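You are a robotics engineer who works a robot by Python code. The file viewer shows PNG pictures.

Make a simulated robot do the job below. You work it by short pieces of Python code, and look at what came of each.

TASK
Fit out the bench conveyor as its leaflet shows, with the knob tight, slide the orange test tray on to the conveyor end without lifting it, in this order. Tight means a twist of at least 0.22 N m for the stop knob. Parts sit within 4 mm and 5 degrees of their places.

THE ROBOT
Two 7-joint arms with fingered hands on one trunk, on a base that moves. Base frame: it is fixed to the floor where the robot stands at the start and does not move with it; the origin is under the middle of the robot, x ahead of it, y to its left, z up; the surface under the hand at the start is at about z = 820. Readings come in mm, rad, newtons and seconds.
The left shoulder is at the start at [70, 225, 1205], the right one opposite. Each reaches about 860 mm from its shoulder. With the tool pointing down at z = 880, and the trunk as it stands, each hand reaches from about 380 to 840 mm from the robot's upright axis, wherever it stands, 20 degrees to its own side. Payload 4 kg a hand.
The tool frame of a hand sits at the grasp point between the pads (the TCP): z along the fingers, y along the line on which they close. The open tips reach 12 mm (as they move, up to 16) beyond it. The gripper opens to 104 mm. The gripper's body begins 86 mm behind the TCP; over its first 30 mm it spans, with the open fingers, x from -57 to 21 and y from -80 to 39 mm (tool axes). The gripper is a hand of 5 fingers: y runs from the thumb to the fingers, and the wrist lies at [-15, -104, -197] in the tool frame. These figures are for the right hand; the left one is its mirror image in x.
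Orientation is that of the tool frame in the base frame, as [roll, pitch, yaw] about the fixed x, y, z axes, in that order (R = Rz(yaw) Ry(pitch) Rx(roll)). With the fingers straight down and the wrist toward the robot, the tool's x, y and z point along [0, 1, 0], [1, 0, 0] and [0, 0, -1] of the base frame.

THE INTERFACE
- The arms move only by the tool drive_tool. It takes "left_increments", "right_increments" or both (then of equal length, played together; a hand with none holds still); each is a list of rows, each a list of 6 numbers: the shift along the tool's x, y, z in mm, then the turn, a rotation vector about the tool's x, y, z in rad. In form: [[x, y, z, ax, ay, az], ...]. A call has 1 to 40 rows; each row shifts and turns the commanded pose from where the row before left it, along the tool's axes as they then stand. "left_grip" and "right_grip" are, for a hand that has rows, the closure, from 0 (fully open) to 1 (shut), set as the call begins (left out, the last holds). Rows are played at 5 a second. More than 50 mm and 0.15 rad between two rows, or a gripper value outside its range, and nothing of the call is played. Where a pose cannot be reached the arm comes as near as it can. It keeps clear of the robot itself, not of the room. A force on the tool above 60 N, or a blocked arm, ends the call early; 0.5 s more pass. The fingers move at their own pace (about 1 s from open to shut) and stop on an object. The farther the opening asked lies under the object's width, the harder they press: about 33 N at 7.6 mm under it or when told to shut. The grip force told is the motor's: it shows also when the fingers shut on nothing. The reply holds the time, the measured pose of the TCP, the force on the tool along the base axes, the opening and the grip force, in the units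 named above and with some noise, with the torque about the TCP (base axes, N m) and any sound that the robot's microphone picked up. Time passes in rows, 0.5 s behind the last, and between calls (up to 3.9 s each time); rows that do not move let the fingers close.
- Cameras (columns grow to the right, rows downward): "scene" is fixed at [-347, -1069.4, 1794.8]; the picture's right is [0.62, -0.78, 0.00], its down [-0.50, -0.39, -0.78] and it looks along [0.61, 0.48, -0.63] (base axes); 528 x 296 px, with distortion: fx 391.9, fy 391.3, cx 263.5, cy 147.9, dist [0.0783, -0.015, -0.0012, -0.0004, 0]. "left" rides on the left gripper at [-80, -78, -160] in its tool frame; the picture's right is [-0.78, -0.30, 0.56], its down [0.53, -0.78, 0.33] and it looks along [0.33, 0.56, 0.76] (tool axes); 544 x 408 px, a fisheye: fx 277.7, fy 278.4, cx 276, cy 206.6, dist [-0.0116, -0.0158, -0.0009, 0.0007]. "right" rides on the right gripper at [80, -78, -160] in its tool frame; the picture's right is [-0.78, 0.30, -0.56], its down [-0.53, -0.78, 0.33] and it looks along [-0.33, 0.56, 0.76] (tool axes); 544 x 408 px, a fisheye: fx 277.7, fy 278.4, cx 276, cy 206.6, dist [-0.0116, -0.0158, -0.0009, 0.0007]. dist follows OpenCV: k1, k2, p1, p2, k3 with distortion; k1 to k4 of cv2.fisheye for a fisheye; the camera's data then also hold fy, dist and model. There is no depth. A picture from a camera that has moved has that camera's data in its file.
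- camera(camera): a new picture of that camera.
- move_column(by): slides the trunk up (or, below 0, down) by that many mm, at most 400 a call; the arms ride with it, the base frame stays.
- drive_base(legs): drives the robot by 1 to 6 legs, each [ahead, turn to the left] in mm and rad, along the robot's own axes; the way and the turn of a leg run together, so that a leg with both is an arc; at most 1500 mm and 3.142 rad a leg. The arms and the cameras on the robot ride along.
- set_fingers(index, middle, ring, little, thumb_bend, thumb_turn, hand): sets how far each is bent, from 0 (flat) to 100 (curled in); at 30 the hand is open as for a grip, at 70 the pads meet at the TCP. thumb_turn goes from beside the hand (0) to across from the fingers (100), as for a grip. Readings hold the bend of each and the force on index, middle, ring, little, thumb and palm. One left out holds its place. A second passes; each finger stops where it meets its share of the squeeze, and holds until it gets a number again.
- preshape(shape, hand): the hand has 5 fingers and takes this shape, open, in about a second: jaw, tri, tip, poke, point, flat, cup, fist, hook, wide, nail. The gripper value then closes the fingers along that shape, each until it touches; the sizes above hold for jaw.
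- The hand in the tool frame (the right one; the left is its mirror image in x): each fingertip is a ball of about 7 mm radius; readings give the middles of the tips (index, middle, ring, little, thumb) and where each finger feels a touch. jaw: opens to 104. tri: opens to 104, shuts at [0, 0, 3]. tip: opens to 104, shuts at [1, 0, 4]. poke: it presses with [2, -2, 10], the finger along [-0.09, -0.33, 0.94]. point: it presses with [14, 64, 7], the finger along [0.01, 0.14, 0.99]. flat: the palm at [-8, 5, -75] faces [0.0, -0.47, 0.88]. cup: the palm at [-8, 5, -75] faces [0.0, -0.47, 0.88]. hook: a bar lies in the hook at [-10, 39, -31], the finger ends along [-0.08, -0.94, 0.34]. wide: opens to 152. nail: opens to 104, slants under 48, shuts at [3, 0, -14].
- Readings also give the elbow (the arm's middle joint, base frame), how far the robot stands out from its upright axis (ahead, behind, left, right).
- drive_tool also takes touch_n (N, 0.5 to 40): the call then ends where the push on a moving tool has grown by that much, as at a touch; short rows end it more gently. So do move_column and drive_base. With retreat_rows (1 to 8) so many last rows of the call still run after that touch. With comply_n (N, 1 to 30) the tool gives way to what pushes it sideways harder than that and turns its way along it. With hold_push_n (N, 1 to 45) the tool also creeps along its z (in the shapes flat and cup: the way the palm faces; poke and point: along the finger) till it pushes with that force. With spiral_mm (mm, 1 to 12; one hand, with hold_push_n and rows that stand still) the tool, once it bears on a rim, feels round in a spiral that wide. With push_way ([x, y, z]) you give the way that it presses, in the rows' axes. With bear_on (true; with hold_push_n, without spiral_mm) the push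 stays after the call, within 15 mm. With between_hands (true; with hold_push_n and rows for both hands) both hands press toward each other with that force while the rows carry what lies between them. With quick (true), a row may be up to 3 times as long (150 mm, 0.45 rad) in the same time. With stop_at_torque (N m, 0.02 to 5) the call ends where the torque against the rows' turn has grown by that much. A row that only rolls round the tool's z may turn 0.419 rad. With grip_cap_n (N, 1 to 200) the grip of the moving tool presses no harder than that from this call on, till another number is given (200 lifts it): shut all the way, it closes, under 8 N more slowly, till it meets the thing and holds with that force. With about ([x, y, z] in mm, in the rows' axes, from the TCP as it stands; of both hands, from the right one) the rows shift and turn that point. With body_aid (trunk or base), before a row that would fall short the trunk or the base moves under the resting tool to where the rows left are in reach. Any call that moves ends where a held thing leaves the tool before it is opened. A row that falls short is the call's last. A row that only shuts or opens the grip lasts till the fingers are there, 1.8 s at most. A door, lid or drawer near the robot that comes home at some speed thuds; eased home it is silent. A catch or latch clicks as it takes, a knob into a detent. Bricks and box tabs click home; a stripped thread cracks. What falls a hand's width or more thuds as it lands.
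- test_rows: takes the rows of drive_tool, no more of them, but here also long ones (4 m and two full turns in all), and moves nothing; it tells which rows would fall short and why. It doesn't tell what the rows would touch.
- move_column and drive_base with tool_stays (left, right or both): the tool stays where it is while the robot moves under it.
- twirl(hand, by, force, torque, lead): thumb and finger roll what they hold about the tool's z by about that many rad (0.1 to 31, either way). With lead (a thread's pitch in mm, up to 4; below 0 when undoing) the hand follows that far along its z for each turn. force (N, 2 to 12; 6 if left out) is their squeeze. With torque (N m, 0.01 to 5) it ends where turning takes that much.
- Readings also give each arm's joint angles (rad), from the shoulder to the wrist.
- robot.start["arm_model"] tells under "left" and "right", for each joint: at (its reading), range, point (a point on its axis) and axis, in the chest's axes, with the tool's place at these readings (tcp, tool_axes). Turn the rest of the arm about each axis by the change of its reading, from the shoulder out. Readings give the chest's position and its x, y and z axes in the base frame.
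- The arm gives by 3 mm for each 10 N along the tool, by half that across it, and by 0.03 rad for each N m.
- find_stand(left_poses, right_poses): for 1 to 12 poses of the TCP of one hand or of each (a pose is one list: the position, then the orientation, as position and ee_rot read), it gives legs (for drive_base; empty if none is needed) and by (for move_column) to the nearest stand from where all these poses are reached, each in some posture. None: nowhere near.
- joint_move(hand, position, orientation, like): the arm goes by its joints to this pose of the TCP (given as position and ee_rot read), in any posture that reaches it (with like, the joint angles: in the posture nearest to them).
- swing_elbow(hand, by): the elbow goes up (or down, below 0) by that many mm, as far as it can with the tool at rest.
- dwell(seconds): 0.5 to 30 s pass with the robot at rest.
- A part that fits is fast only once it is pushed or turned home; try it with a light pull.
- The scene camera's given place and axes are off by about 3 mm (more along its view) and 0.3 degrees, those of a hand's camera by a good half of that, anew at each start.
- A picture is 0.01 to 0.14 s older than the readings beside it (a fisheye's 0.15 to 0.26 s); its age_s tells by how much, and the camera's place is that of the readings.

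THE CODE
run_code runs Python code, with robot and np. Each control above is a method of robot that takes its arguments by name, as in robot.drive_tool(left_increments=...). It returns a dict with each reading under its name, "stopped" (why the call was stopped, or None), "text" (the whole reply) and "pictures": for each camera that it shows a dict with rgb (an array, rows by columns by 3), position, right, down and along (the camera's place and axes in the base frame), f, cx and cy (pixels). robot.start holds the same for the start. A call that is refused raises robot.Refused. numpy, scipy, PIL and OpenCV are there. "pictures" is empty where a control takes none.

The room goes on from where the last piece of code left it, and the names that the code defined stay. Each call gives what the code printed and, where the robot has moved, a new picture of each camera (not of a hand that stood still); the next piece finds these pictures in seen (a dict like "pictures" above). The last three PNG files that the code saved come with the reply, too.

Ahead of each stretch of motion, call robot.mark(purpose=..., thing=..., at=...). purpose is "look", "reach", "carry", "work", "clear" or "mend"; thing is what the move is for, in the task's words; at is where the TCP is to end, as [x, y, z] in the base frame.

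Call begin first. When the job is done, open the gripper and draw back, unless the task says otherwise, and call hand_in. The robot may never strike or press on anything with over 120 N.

Request:
begin()

```text
The code runs in /workdir/runs/start0.
time: 0.0
left_position: [588.1, -85.5, 1091.4]
left_ee_rot: [3.141, 0.0, 1.571]
left_force: [0.1, -0.4, -1.1]
left_moment: [-0.01, -0.03, 0.01]
left_width: 103.6
left_grasp_force: 0.1
left_shape: jaw
left_bend: [30.0, 30.0, 30.0, 30.0, 30.0, 97.0]
left_finger forces: [0.1, 0.0, 0.2, 0.1, 0.0, 0.0]
left_fingertips: [[-5.6, 58.8, 2.7], [11.1, 58.9, 3.2], [28.5, 59.4, -0.3], [43.2, 56.8, -19.1], [0.5, -58.2, 2.3]]
left_joint angles: [1.272, -0.112, -0.895, 1.408, 0.435, -1.876, 0.965]
left_elbow: [386.2, 174.2, 1122.6]
right_position: [380.9, -423.0, 1094.9]
right_ee_rot: [3.141, 0.001, 1.569]
right_force: [-0.1, -0.7, -1.0]
right_moment: [-0.01, -0.02, -0.01]
right_width: 103.6
right_grasp_force: 0.0
right_shape: jaw
right_bend: [30.0, 30.0, 30.0, 30.0, 30.0, 97.0]
right_finger forces: [0.0, 0.1, 0.0, 0.0, 0.0, 0.0]
right_fingertips: [[5.7, 57.9, 2.8], [-10.6, 58.4, 3.7], [-28.3, 58.9, 0.0], [-42.6, 57.2, -19.2], [0.1, -59.2, 1.6]]
right_joint angles: [0.585, 2.201, -0.625, 2.264, 1.763, -0.681, 0.41]
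right_elbow: [-22.8, -496.9, 1366.9]
trunk travel left (down, up): [-700.0, 240.0]
robot x, y, heading: [3.0, 2.3, -0.001]
stands out: [663.0, 270.0, 308.0, 573.0]
chest position: [1.1, -1.1, 1205.3]
chest axes: [[1.0, 0.0, -0.0002], [0.0, 1.0, 0.0002], [0.0002, -0.0002, 1.0]]
at 0 s; pictures: scene, right, left
```

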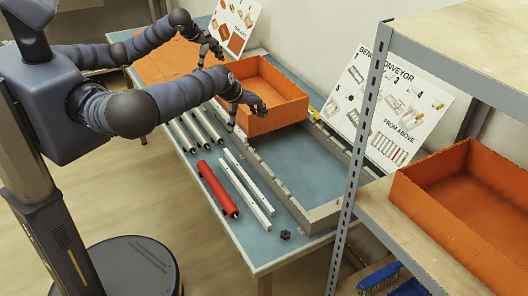

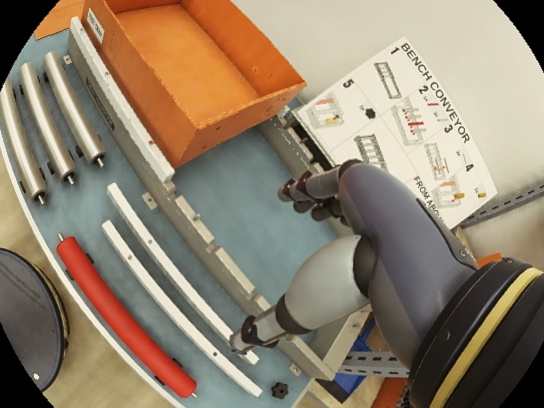

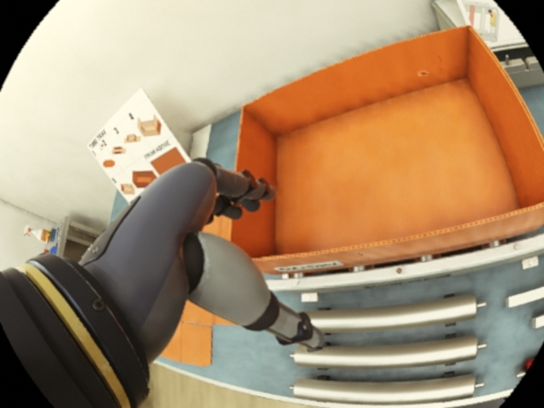

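```python
import cv2, os, json
from PIL import Image
print(robot.start.keys())
P=robot.start['pictures']
for k,v in P.items():
    print(k,{a:(b if a!='rgb' else b.shape) for a,b in v.items()})
def up(rgb,box=None,s=3,name='a.png'):
    im=Image.fromarray(rgb)
    if box: im=im.crop(box)
    im=im.resize((int(im.width*s),int(im.height*s)),Image.LANCZOS); im.save(name)
up(P['scene']['rgb'],None,3,'scene.png')
up(P['right']['rgb'],None,3,'right.png')
up(P['left']['rgb'],None,3,'left.png')
print(robot.start['arm_model'])
print([m for m in dir(robot) if not m.startswith('_')])
```

```text
dict_keys(['stopped', 'text', 'time', 'left_position', 'left_ee_rot', 'left_force', 'left_moment', 'left_width', 'left_grasp_force', 'left_shape', 'left_bend', 'left_finger forces', 'left_fingertips', 'left_joint angles', 'left_elbow', 'right_position', 'right_ee_rot', 'right_force', 'right_moment', 'right_width', 'right_grasp_force', 'right_shape', 'right_bend', 'right_finger forces', 'right_fingertips', 'right_joint angles', 'right_elbow', 'trunk travel left (down, up)', 'robot x, y, heading', 'stands out', 'chest position', 'chest axes', 'pictures', 'arm_model'])
scene {'position': array([ -347. , -1069.4,  1794.8]), 'right': array([ 0.6197, -0.7849,  0.    ]), 'down': array([-0.4954, -0.3911, -0.7757]), 'along': array([ 0.6088,  0.4806, -0.6311]), 'f': 391.9, 'cx': 263.5, 'cy': 147.9, 'fy': 391.3, 'dist': array([ 0.0783, -0.015 , -0.0012, -0.0004,  0.    ]), 'model': 'radial', 'age_s': 0.081, 'rgb': (296, 528, 3)}
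right {'position': array([ 304.7, -343.1, 1254.2]), 'right': array([ 0.2957, -0.777 ,  0.5557]), 'down': array([-0.7773, -0.5338, -0.3329]), 'along': array([ 0.5553, -0.3335, -0.7618]), 'f': 277.7, 'cx': 276.0, 'cy': 206.6, 'fy': 278.4, 'dist': array([-0.0116, -0.0158, -0.0009,  0.0007]), 'model': 'fisheye', 'age_s': 0.245, 'rgb': (408, 544, 3)}
left {'position': array([ 508.8, -164.9, 1251.1]), 'right': array([-0.2959, -0.7758, -0.5573]), 'down': array([-0.7771,  0.5347, -0.3318]), 'along': array([ 0.5554,  0.3349, -0.7612]), 'f': 277.7, 'cx': 276.0, 'cy': 206.6, 'fy': 278.4, 'dist': array([-0.0116, -0.0158, -0.0009,  0.0007]), 'model': 'fisheye', 'age_s': 0.229, 'rgb': (408, 544, 3)}
{'left': {'at': [1.27182, -0.111, -0.89605, 1.40883, 0.43441, -1.87588, 0.96447], 'range': [[-1.15192, 2.96706], [-0.40143, 2.56563], [-2.56563, 2.56563], [0.03491, 2.51327], [-2.86234, 2.86234], [-2.00713, 2.00713], [-3.00197, 3.00197]], 'point': [[69.8, 155.3, 0.0], [69.8, 225.3, 0.0], [163.8, 214.3, -28.9], [385.3, 173.2, -84.1], [428.8, 95.8, -35.6], [482.2, -69.4, 84.0], [515.3, -69.5, 40.1]], 'axis': [[0.0, -1.0, 0.0002], [0.2945, 0.0002, 0.9557], [-0.9498, 0.1108, 0.2926], [-0.296, -0.621, -0.7257], [-0.2532, 0.7836, -0.5673], [-0.6562, -0.57, -0.4945], [-0.6019, 0.0002, 0.7986]], 'slides': [False, False, False, False, False, False, False], 'tcp': [586.6, -84.5, -113.2], 'tool_axes': [[0.0001, 1.0, -0.0002], [1.0, -0.0001, 0.0001], [0.0001, -0.0002, -1.0]]}, 'right': {'at': [0.58469, 2.20138, -0.62518, 2.26369, 1.76208, -0.68085, 0.40945], 'range': [[-1.15192, 2.96706], [-0.40143, 2.56563], [-2.56563, 2.56563], [0.03491, 2.51327], [-2.86234, 2.86234], [-2.00713, 2.00713], [-3.00197, 3.00197]], 'point': [[69.8, -154.7, 0.1], [69.8, -224.7, 0.1], [37.6, -304.7, 48.8], [-18.8, -498.1,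 163.5], [80.3, -490.1, 144.7], [276.1, -437.4, 87.1], [309.2, -437.4, 43.2]], 'axis': [[0.0, -1.0, 0.0002], [-0.8338, -0.0001, -0.552], [-0.3255, -0.8076, 0.4918], [0.1264, 0.4783, 0.8691], [0.9289, 0.2503, -0.2729], [0.3177, -0.9174, 0.2398], [0.602, -0.0002, -0.7985]], 'slides': [False, False, False, False, False, False, False], 'tcp': [380.6, -422.4, -110.1], 'tool_axes': [[0.0002, 1.0, -0.0002], [1.0, -0.0002, 0.0003], [0.0003, -0.0002, -1.0]]}}
['Refused', 'start']
at 0 s; pictures: scene.png, right.png, left.png
```

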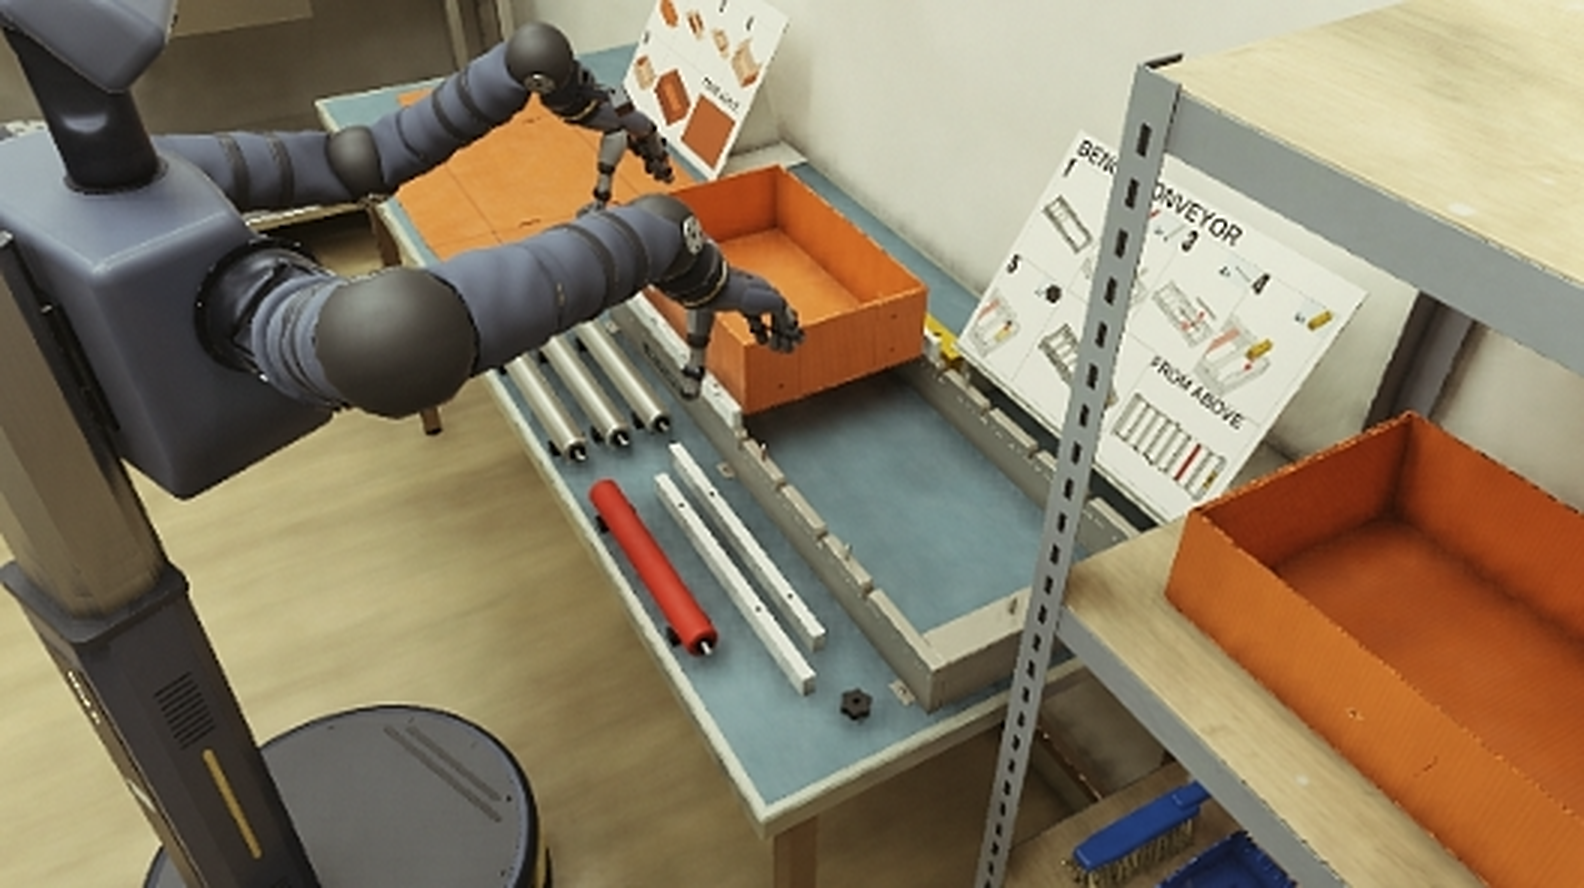

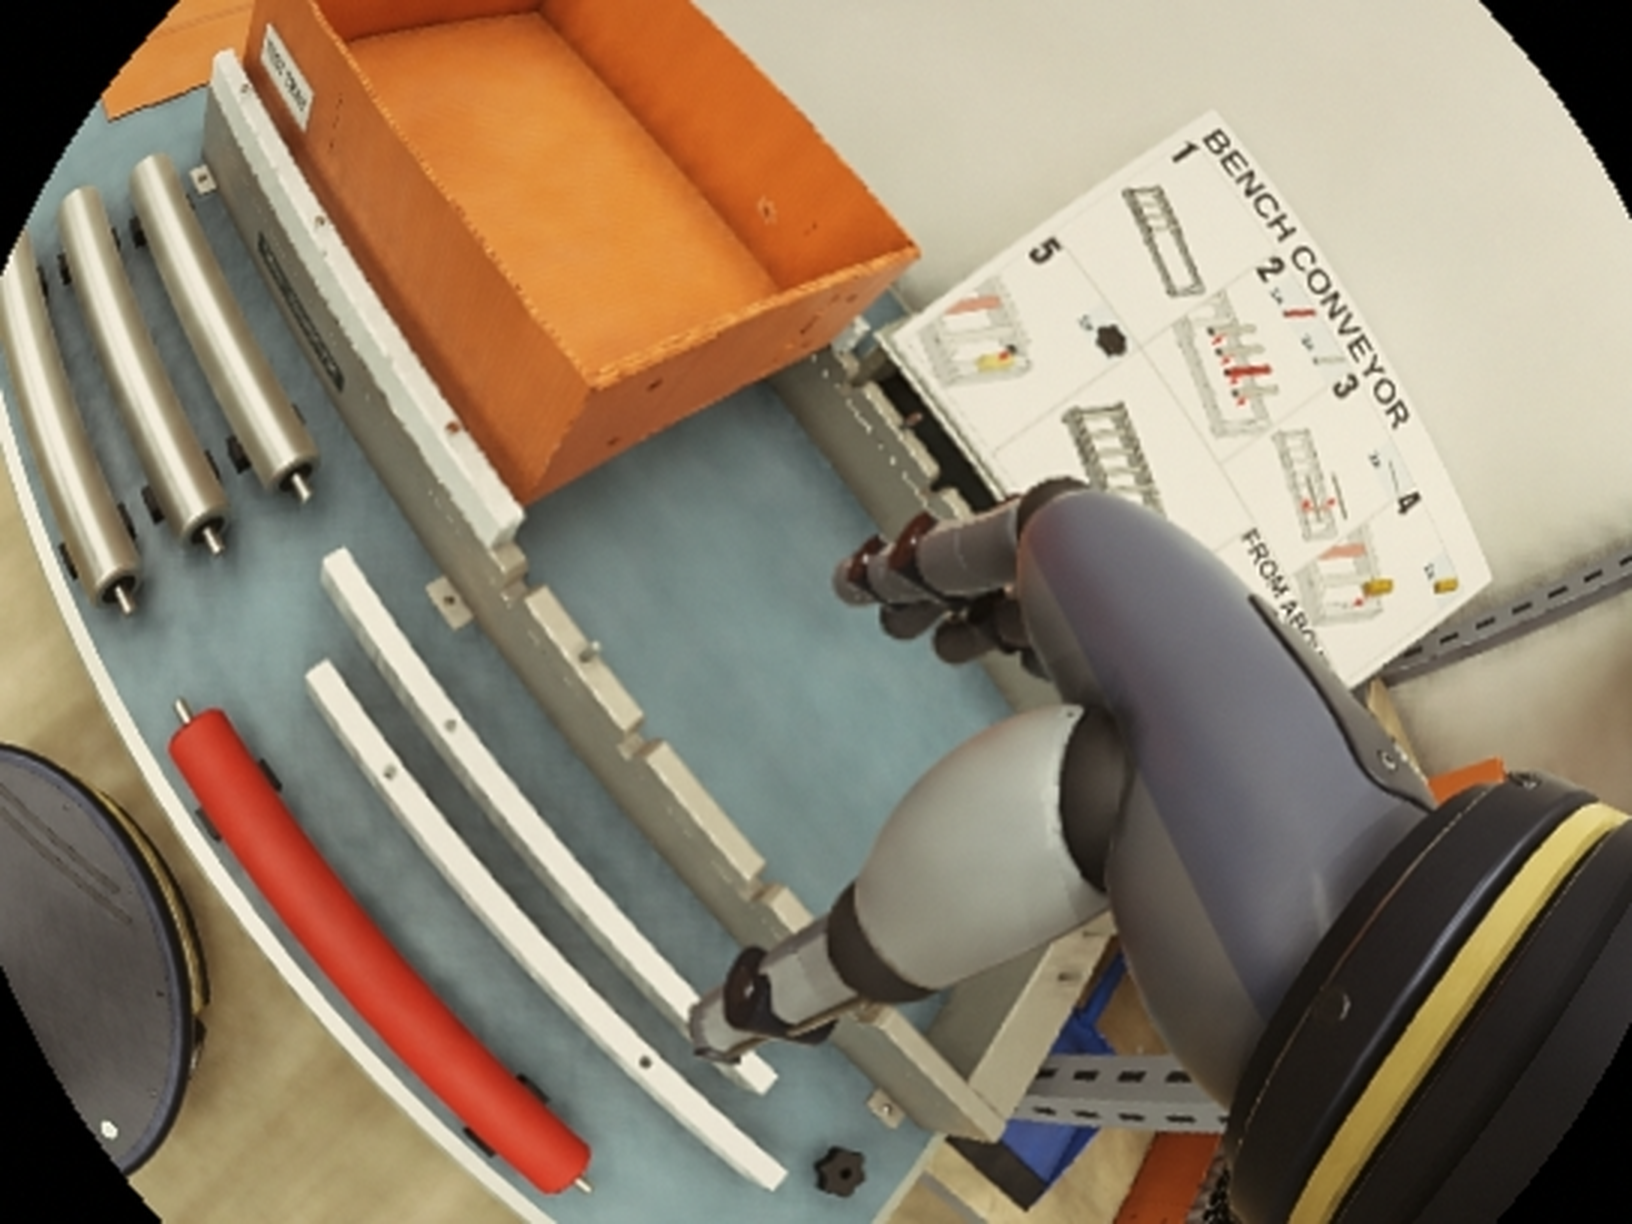

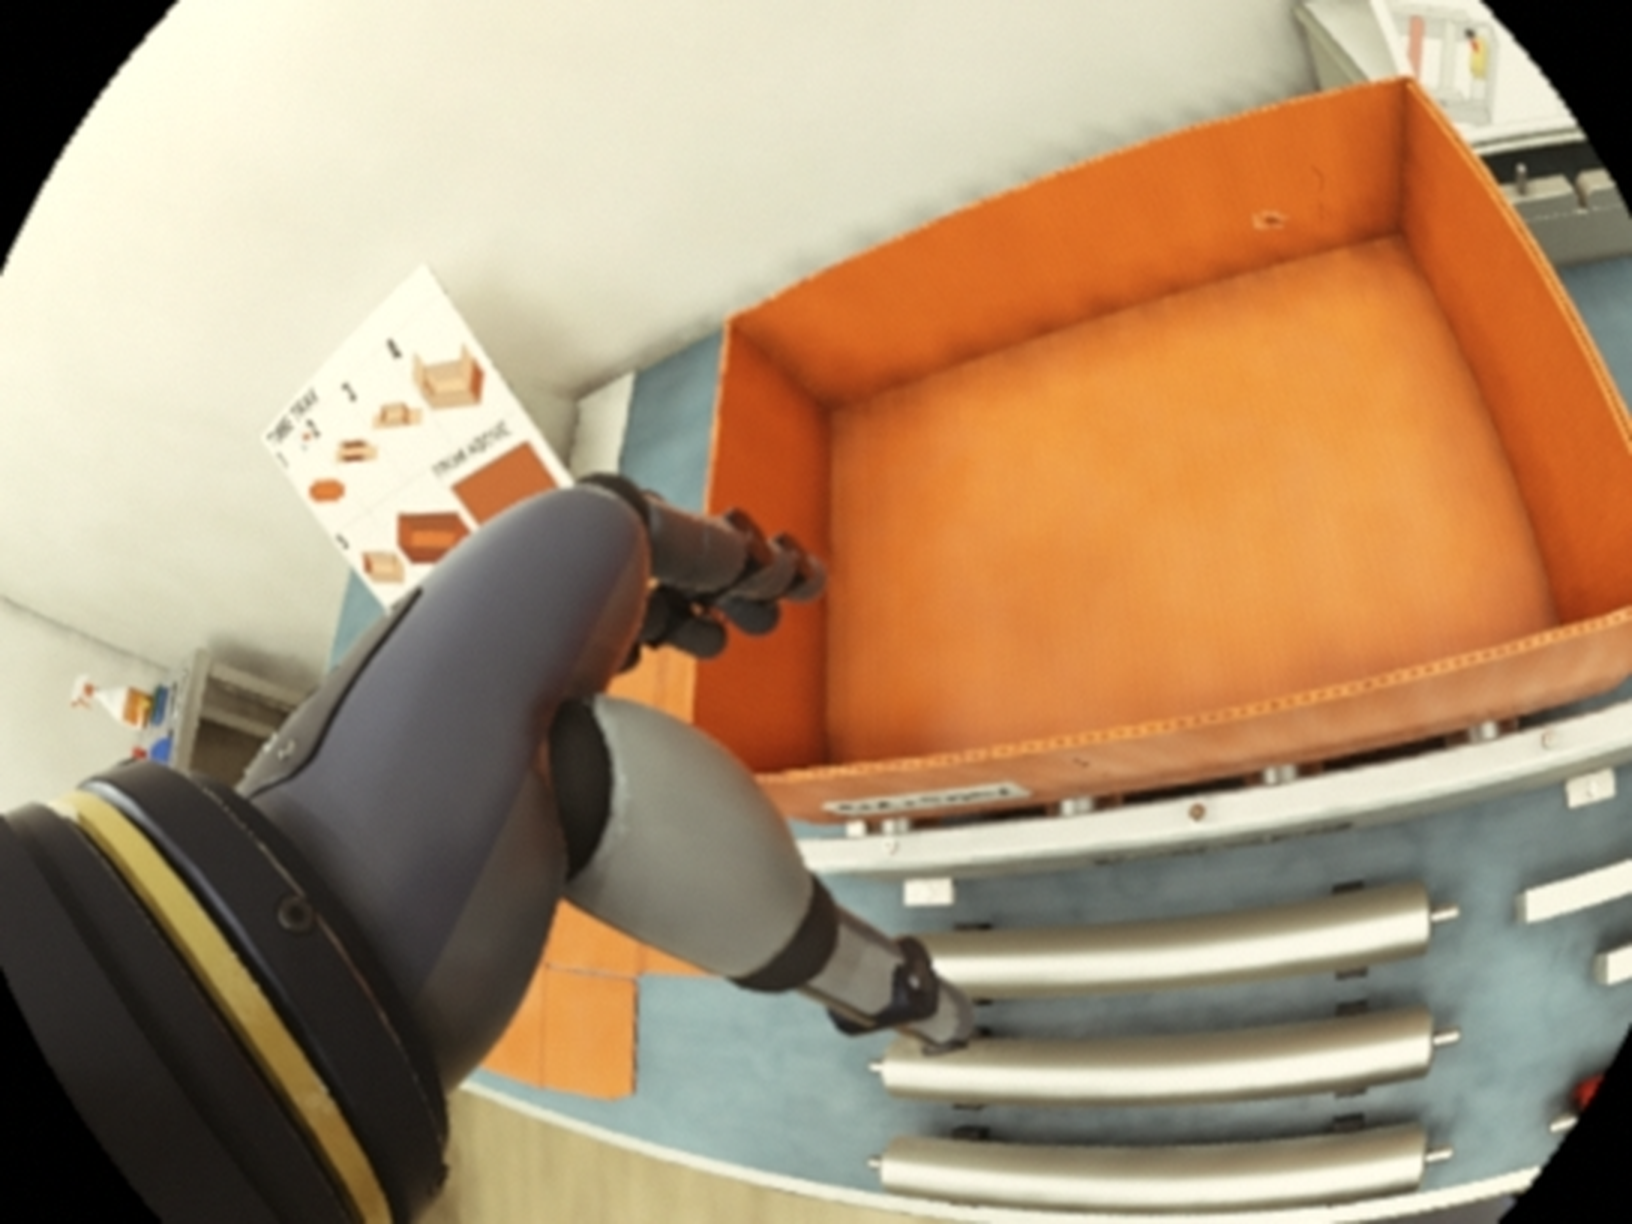

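```python
from scipy.spatial.transform import Rotation as Rot
def Rc(c): 
    R=np.array([c['right'],c['down'],c['along']],float)
    u,s,vt=np.linalg.svd(R); return u@vt
def proj(c,X):
    X=np.asarray(X,float); sh=X.shape[:-1]; X=X.reshape(-1,3)
    p=(X-np.array(c['position']))@Rc(c).T
    d=c['dist']
    if c['model']=='fisheye':
        r=np.hypot(p[:,0],p[:,1]); th=np.arctan2(r,p[:,2])
        td=th*(1+d[0]*th**2+d[1]*th**4+d[2]*th**6+d[3]*th**8)
        s=td/np.maximum(r,1e-9); x=p[:,0]*s; y=p[:,1]*s
    else:
        a=p[:,0]/p[:,2]; b=p[:,1]/p[:,2]; r2=a*a+b*b
        k=1+d[0]*r2+d[1]*r2**2+d[4]*r2**3
        x=a*k+2*d[2]*a*b+d[3]*(r2+2*a*a); y=b*k+d[2]*(r2+2*b*b)+2*d[3]*a*b
    return np.stack([c['f']*x+c['cx'],c['fy']*y+c['cy']],-1).reshape(sh+(2,))
def ray(c,uv):
    u,v=uv; x=(u-c['cx'])/c['f']; y=(v-c['cy'])/c['fy']; d=c['dist']
    if c['model']=='fisheye':
        td=np.hypot(x,y); th=td
        for i in range(30):
            f=th*(1+d[0]*th**2+d[1]*th**4+d[2]*th**6+d[3]*th**8)-td
            th-=f/(1+3*d[0]*th**2+5*d[1]*th**4+7*d[2]*th**6+9*d[3]*th**8)
        p=np.array([np.sin(th)*x/td,np.sin(th)*y/td,np.cos(th)])
    else:
        K=np.array([[c['f'],0,c['cx']],[0,c['fy'],c['cy']],[0,0,1]])
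        q=cv2.undistortPoints(np.array([[[u,v]]],float),K,np.array(d))[0,0]
        p=np.array([q[0],q[1],1]); p/=np.linalg.norm(p)
    return Rc(c).T@p
def onz(c,uv,z):
    r=ray(c,uv); o=np.array(c['position']); return o+r*(z-o[2])/r[2]
def tri(*obs):
    A=np.zeros((3,3)); b=np.zeros(3)
    for c,uv in obs:
        r=ray(c,uv); M=np.eye(3)-np.outer(r,r); A+=M; b+=M@np.array(c['position'])
    X=np.linalg.solve(A,b)
    return X.round(1),[np.round(proj(c,X)-np.array(uv),1).tolist() for c,uv in obs]
def avg(name,n=8):
    ps=[robot.camera(camera=name)['pictures'][name] for i in range(n)]
    c=dict(ps[-1]); c['rgb']=np.mean([p['rgb'].astype(float) for p in ps],0).round().astype(np.uint8)
    for k in ['position','right','down','along']: c[k]=np.mean([p[k] for p in ps],0)
    return c
def plane(c,o,ex,ey,w,h,s):
    U,V=np.meshgrid(np.arange(int(w*s))/s,np.arange(int(h*s))/s)
    X=np.array(o)+U[...,None]*np.array(ex)+V[...,None]*np.array(ey)
    m=proj(c,X).astype(np.float32)
    return cv2.remap(c['rgb'],m[...,0],m[...,1],cv2.INTER_CUBIC)
def top(c,x0,x1,y0,y1,z,s=2,name=None,grid=50):
    # picture: up=+x, left=+y
    im=plane(c,[x1,y1,z],[0,-1,0],[-1,0,0],y1-y0,x1-x0,s).copy()
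    if grid:
        for x in np.arange(np.ceil(x0/grid)*grid,x1,grid):
            v=int((x1-x)*s); cv2.line(im,(0,v),(12,v),(255,0,255),1); cv2.putText(im,str(int(x)),(14,v+4),0,0.4,(255,0,255),1)
            for y in np.arange(np.ceil(y0/grid)*grid,y1,grid):
                u=int((y1-y)*s); cv2.drawMarker(im,(u,v),(255,0,255),cv2.MARKER_CROSS,5,1)
        for y in np.arange(np.ceil(y0/grid)*grid,y1,grid):
            u=int((y1-y)*s); cv2.line(im,(u,0),(u,12),(255,0,255),1); cv2.putText(im,str(int(y)),(u-14,24),0,0.4,(255,0,255),1)
    if name: Image.fromarray(im).save(name)
    return im
def zoom(c,box,s,name=None,pts=None,tick=10):
    x0,y0,x1,y1=box
    U,V=np.meshgrid(x0+np.arange(int((x1-x0)*s))/s,y0+np.arange(int((y1-y0)*s))/s)
    im=cv2.remap(c['rgb'],U.astype(np.float32),V.astype(np.float32),cv2.INTER_CUBIC)
    if tick:
        for x in range(int(np.ceil(x0/tick)*tick),int(x1),tick):
            u=int((x-x0)*s); cv2.line(im,(u,0),(u,8),(255,0,255),1); cv2.putText(im,str(x),(u-12,20),0,0.38,(255,0,255),1)
        for y in range(int(np.ceil(y0/tick)*tick),int(y1),tick):
            v=int((y-y0)*s); cv2.line(im,(0,v),(8,v),(255,0,255),1); cv2.putText(im,str(y),(10,v+4),0,0.38,(255,0,255),1)
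    if pts is not None:
        for p in proj(c,np.array(pts,float).reshape(-1,3)):
            cv2.drawMarker(im,(int(round((p[0]-x0)*s)),int(round((p[1]-y0)*s))),(0,255,0),cv2.MARKER_CROSS,9,1)
    if name: Image.fromarray(im).save(name)
    return im
S0=avg('scene',12); R0=avg('right',12); L0=avg('left',12)
zoom(S0,(310,35,465,185),8,'a.png')
zoom(R0,(285,25,505,235),6,'b.png')
top(R0,250,950,-800,100,830,1.7,'c.png')
print(robot.camera(camera='scene')['time'])
```

```text
Traceback (most recent call last):
  File "code2", line 80, in <module>
    print(robot.camera(camera='scene')['time'])
          ~~~~~~~~~~~~~~~~~~~~~~~~~~~~^^^^^^^^
KeyError: 'time'
at 0 s; pictures: a.png, b.png, c.png
```

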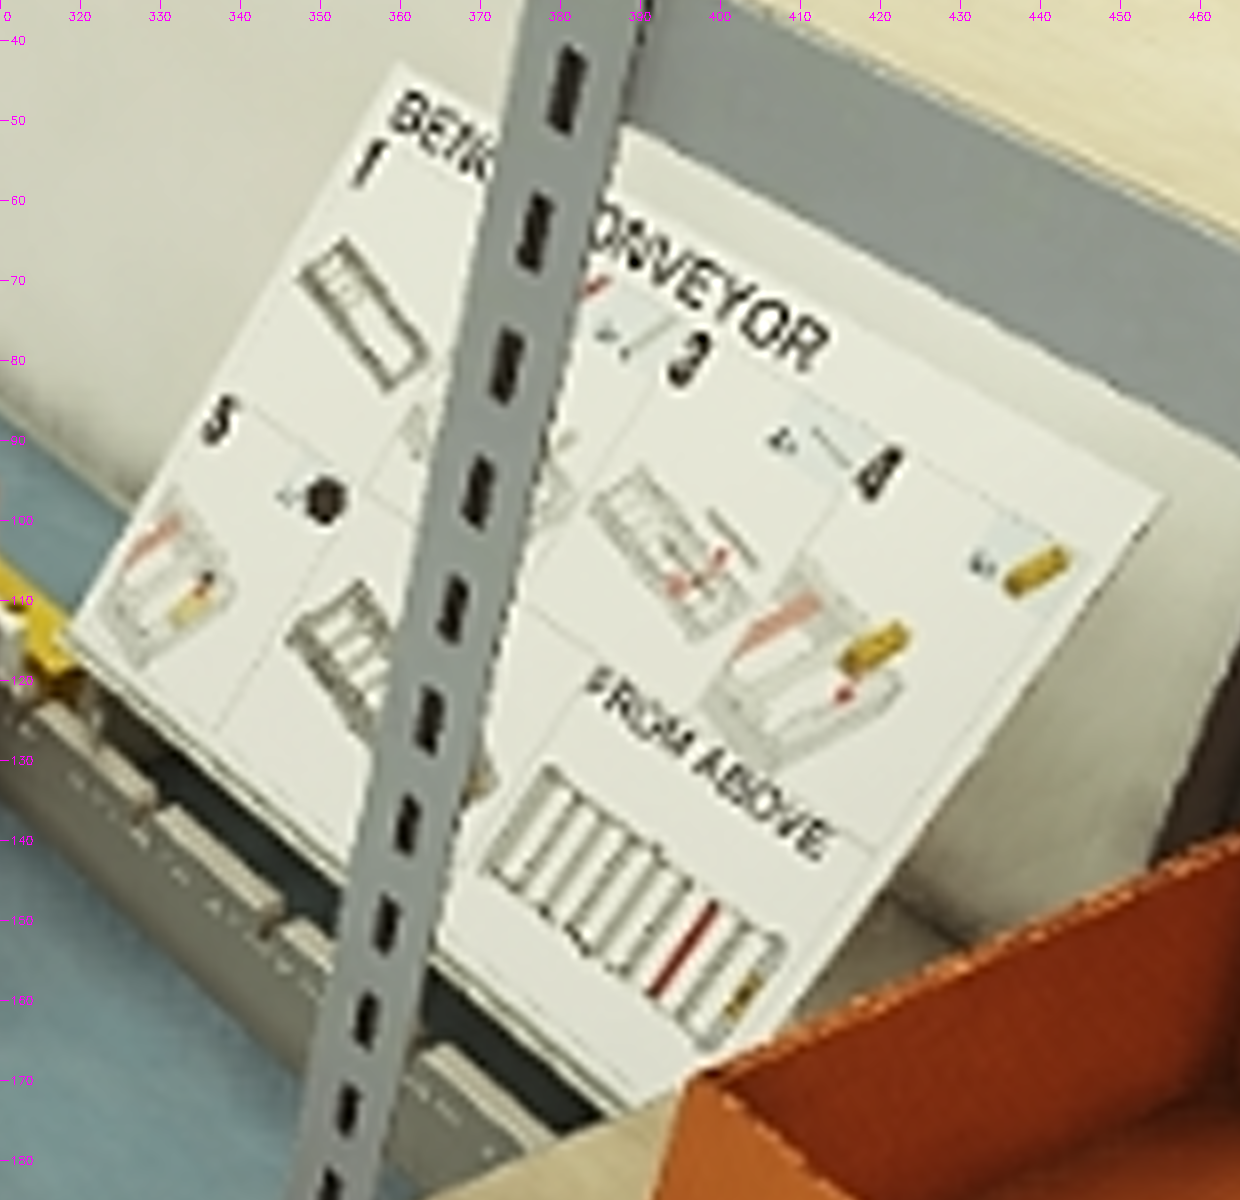

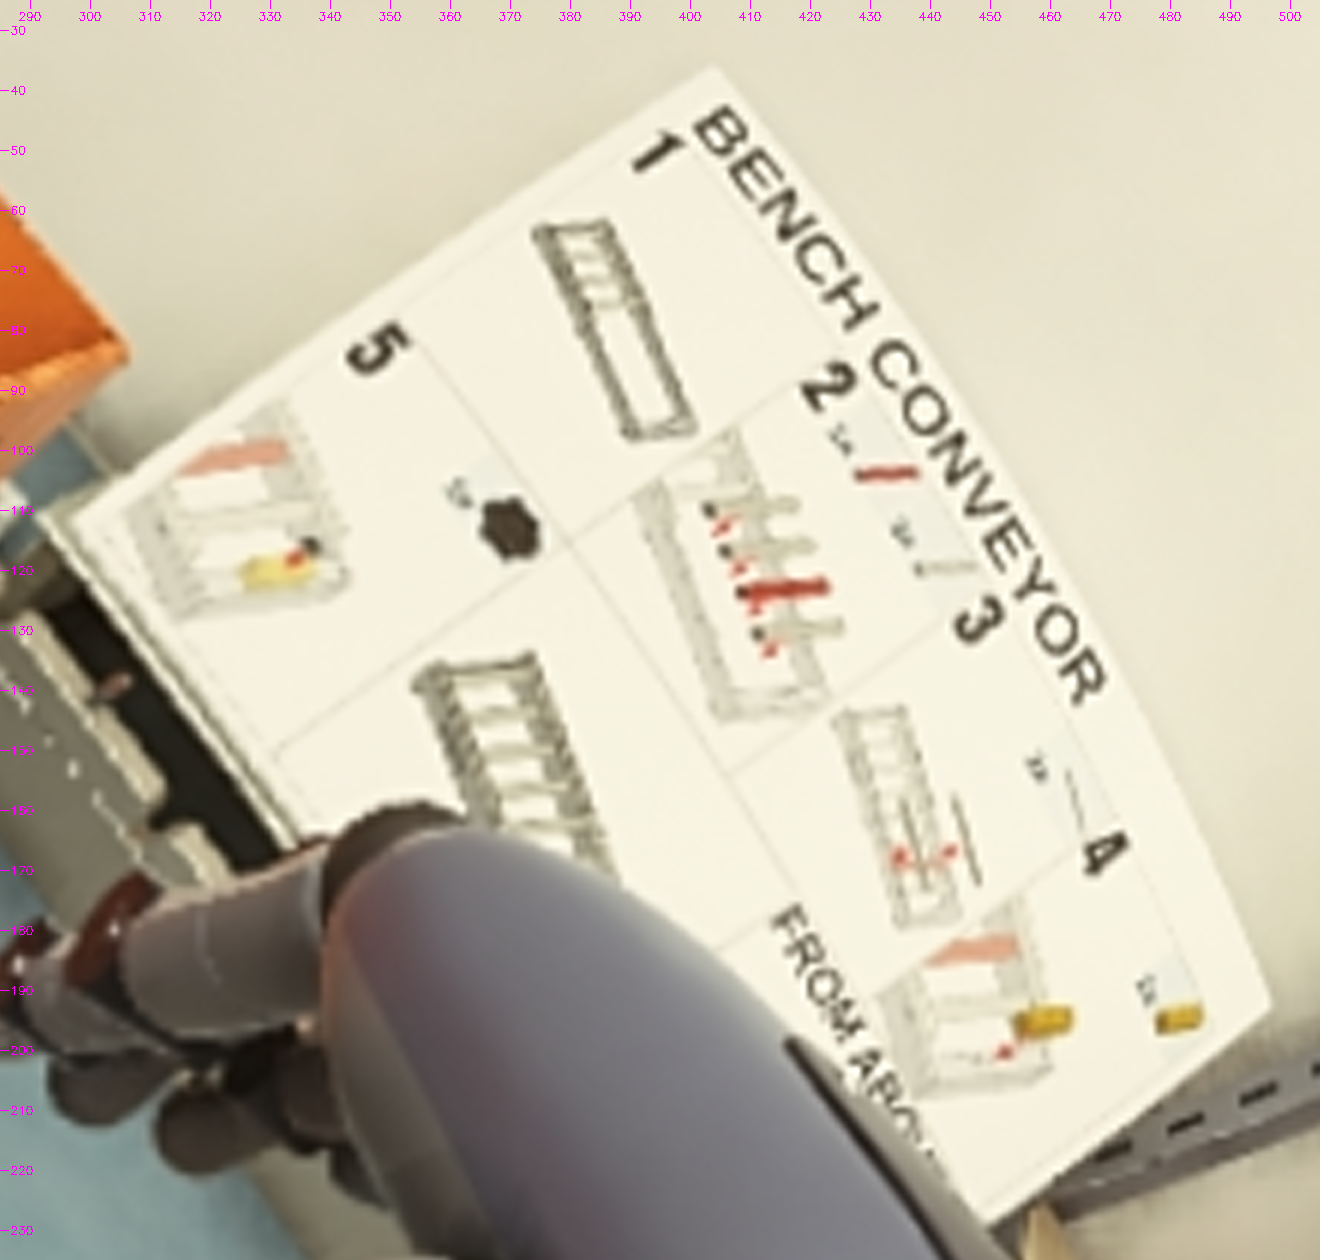

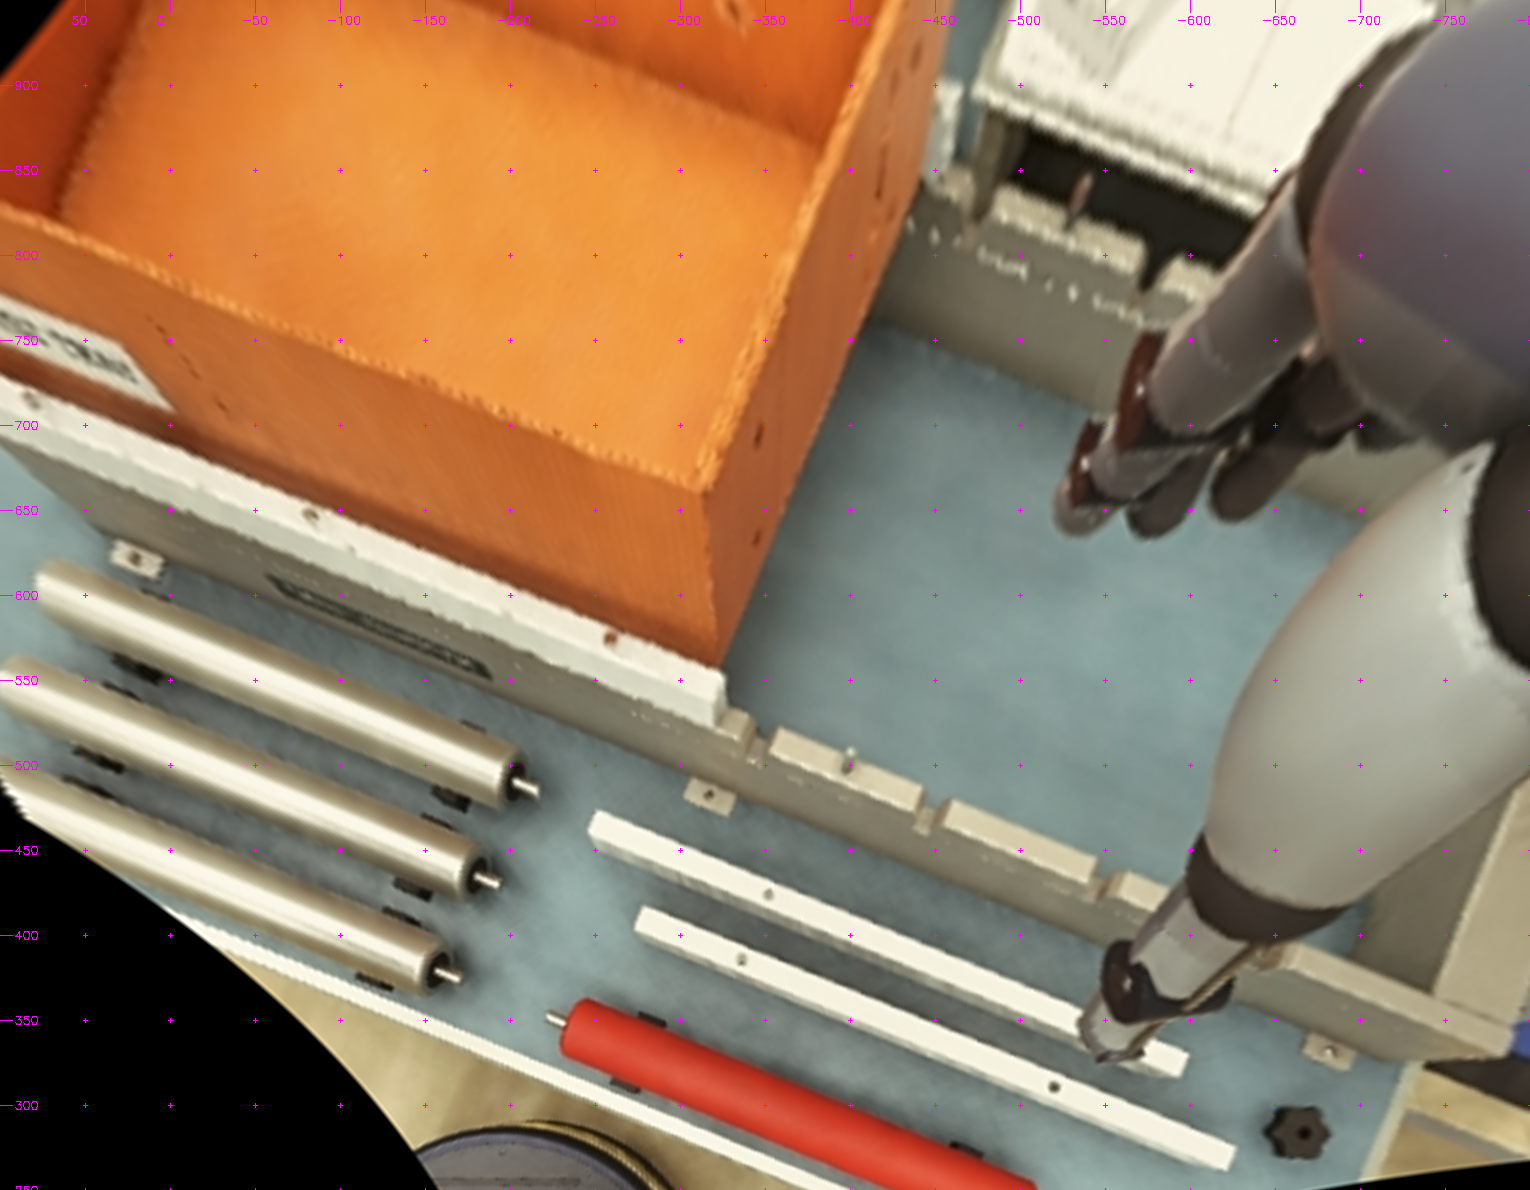

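```python
zoom(S0,(160,100,280,200),11,'a.png')
zoom(S0,(210,160,360,250),10,'b.png')
zoom(S0,(285,80,385,190),12,'c.png')
```

```text
at 0 s; pictures: a.png, b.png, c.png
```

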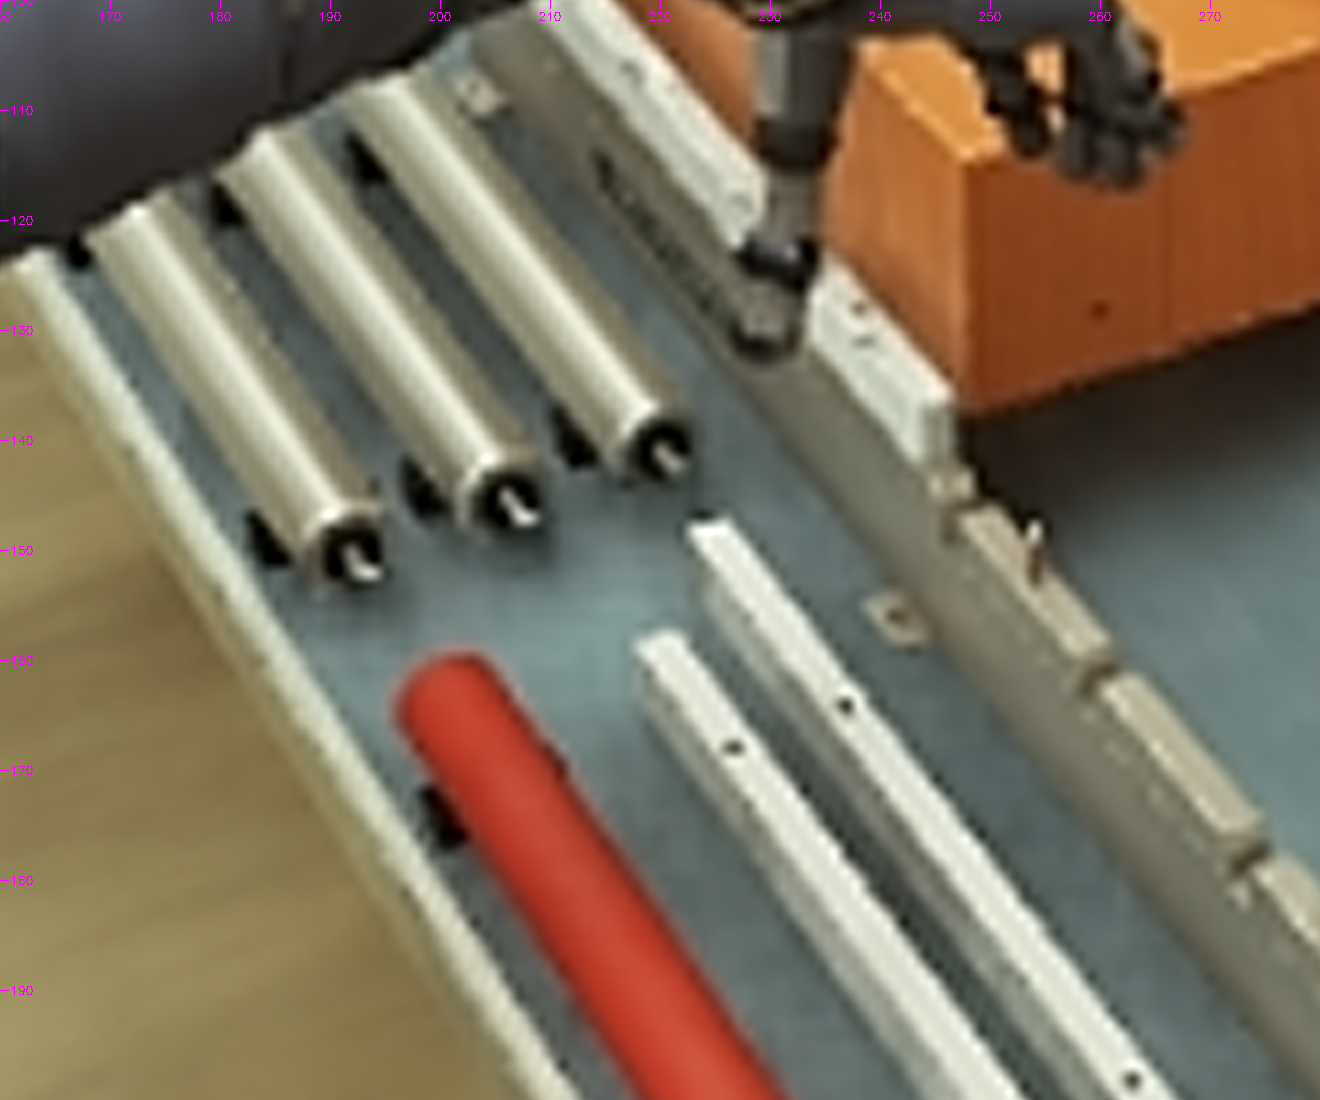

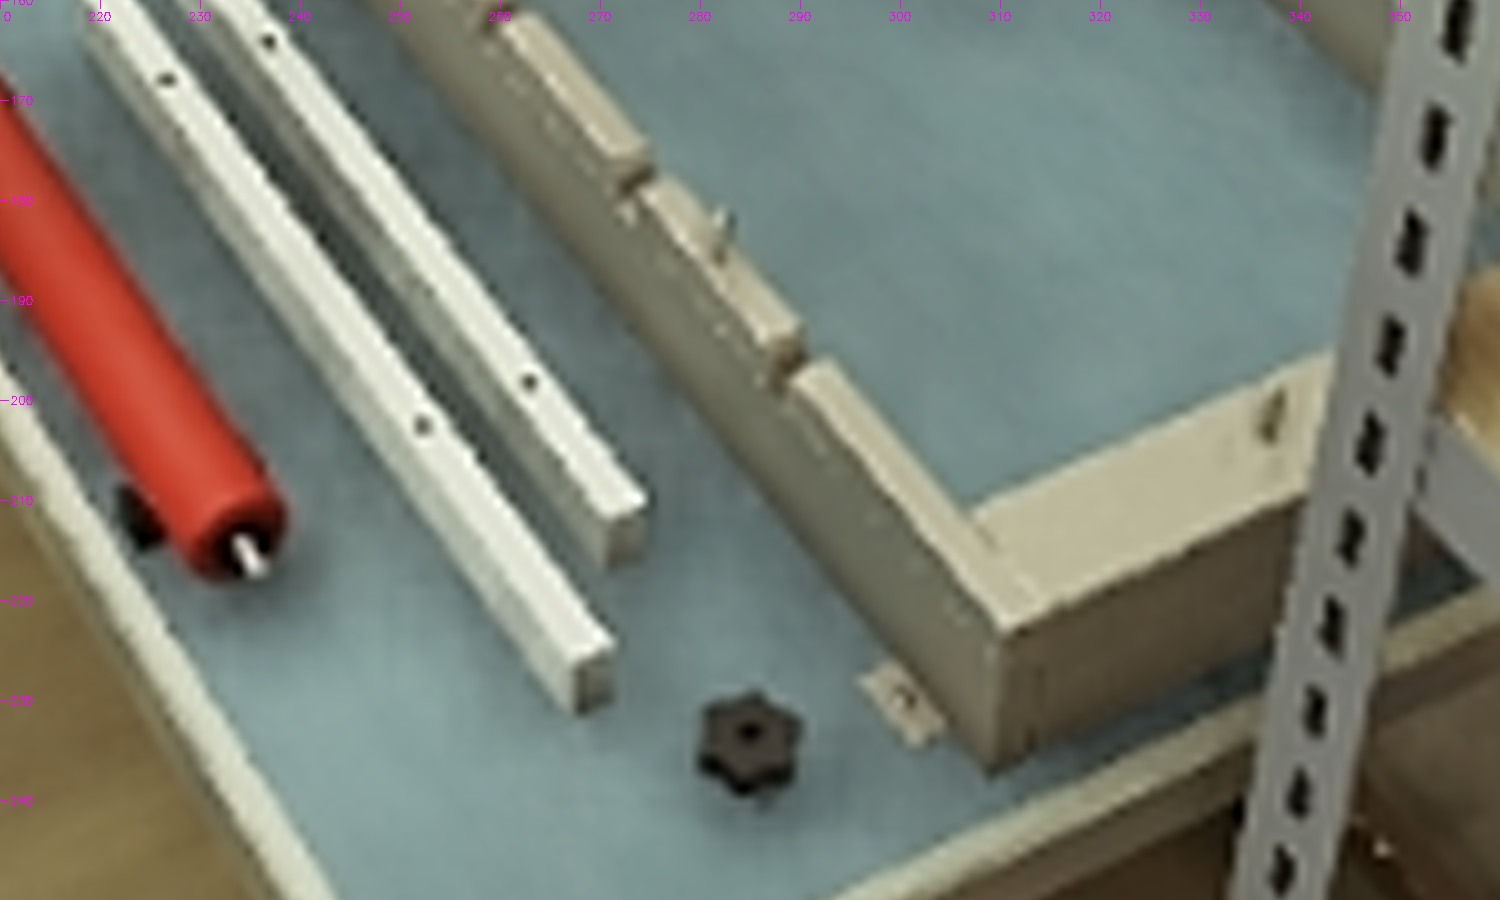

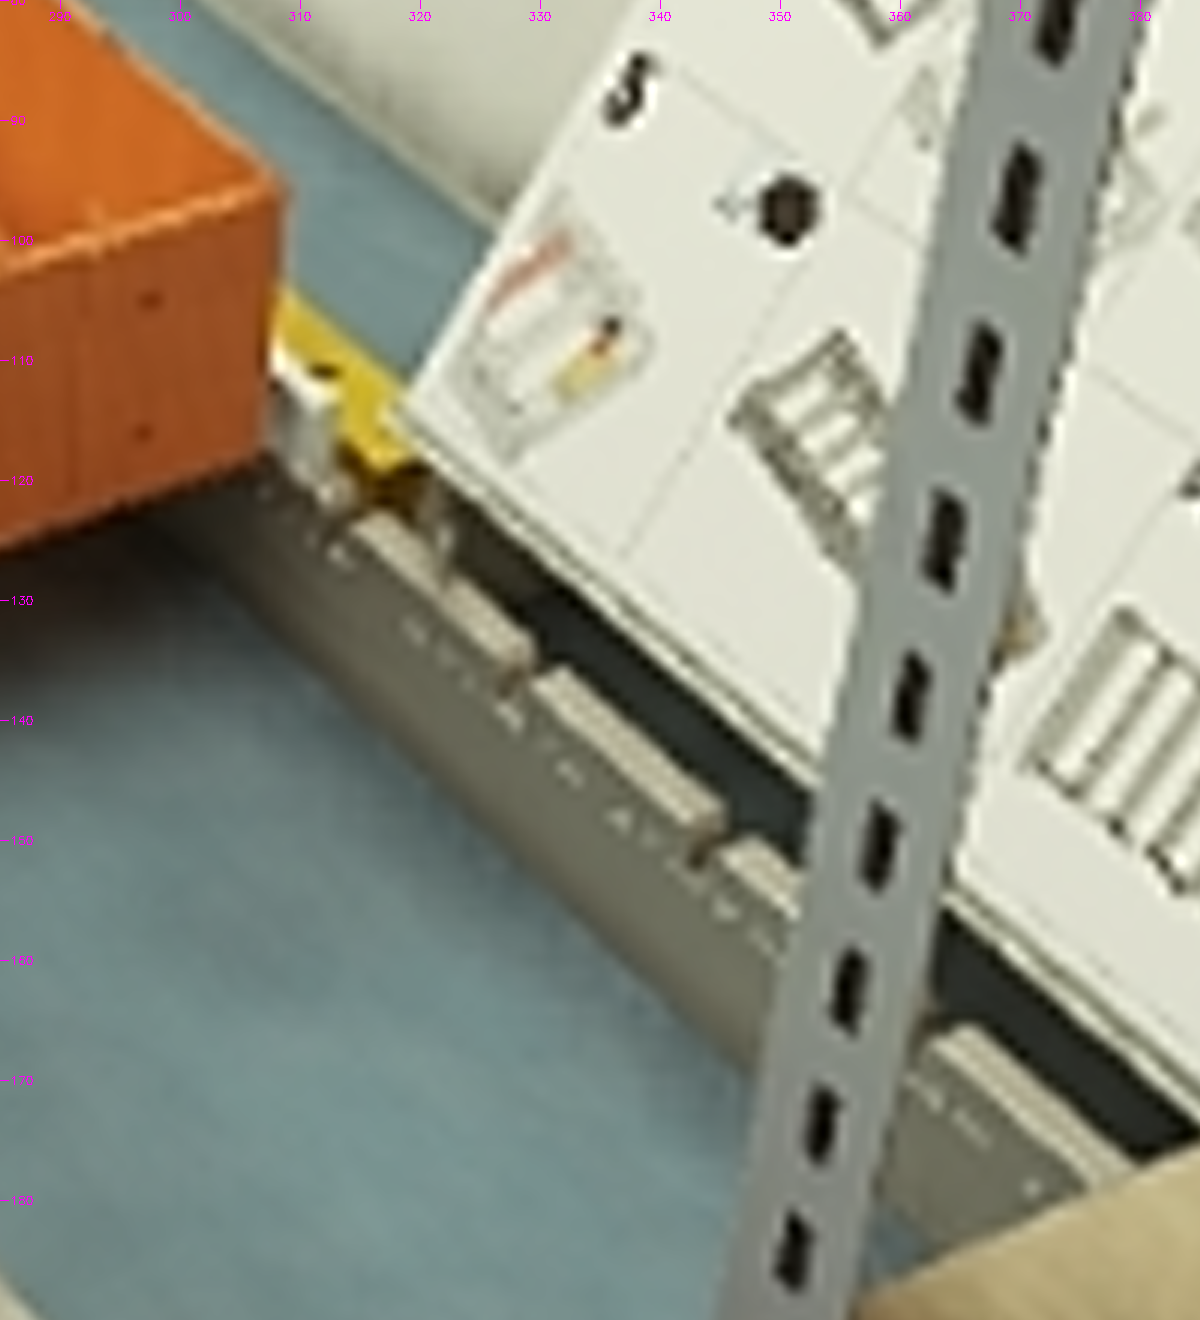

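```python
zoom(R0,(0,130,230,290),6.5,'a.png')
zoom(R0,(150,270,380,408),6.5,'b.png')
zoom(L0,(270,220,544,408),5.5,'c.png')
```

```text
at 0 s; pictures: a.png, b.png, c.png
```

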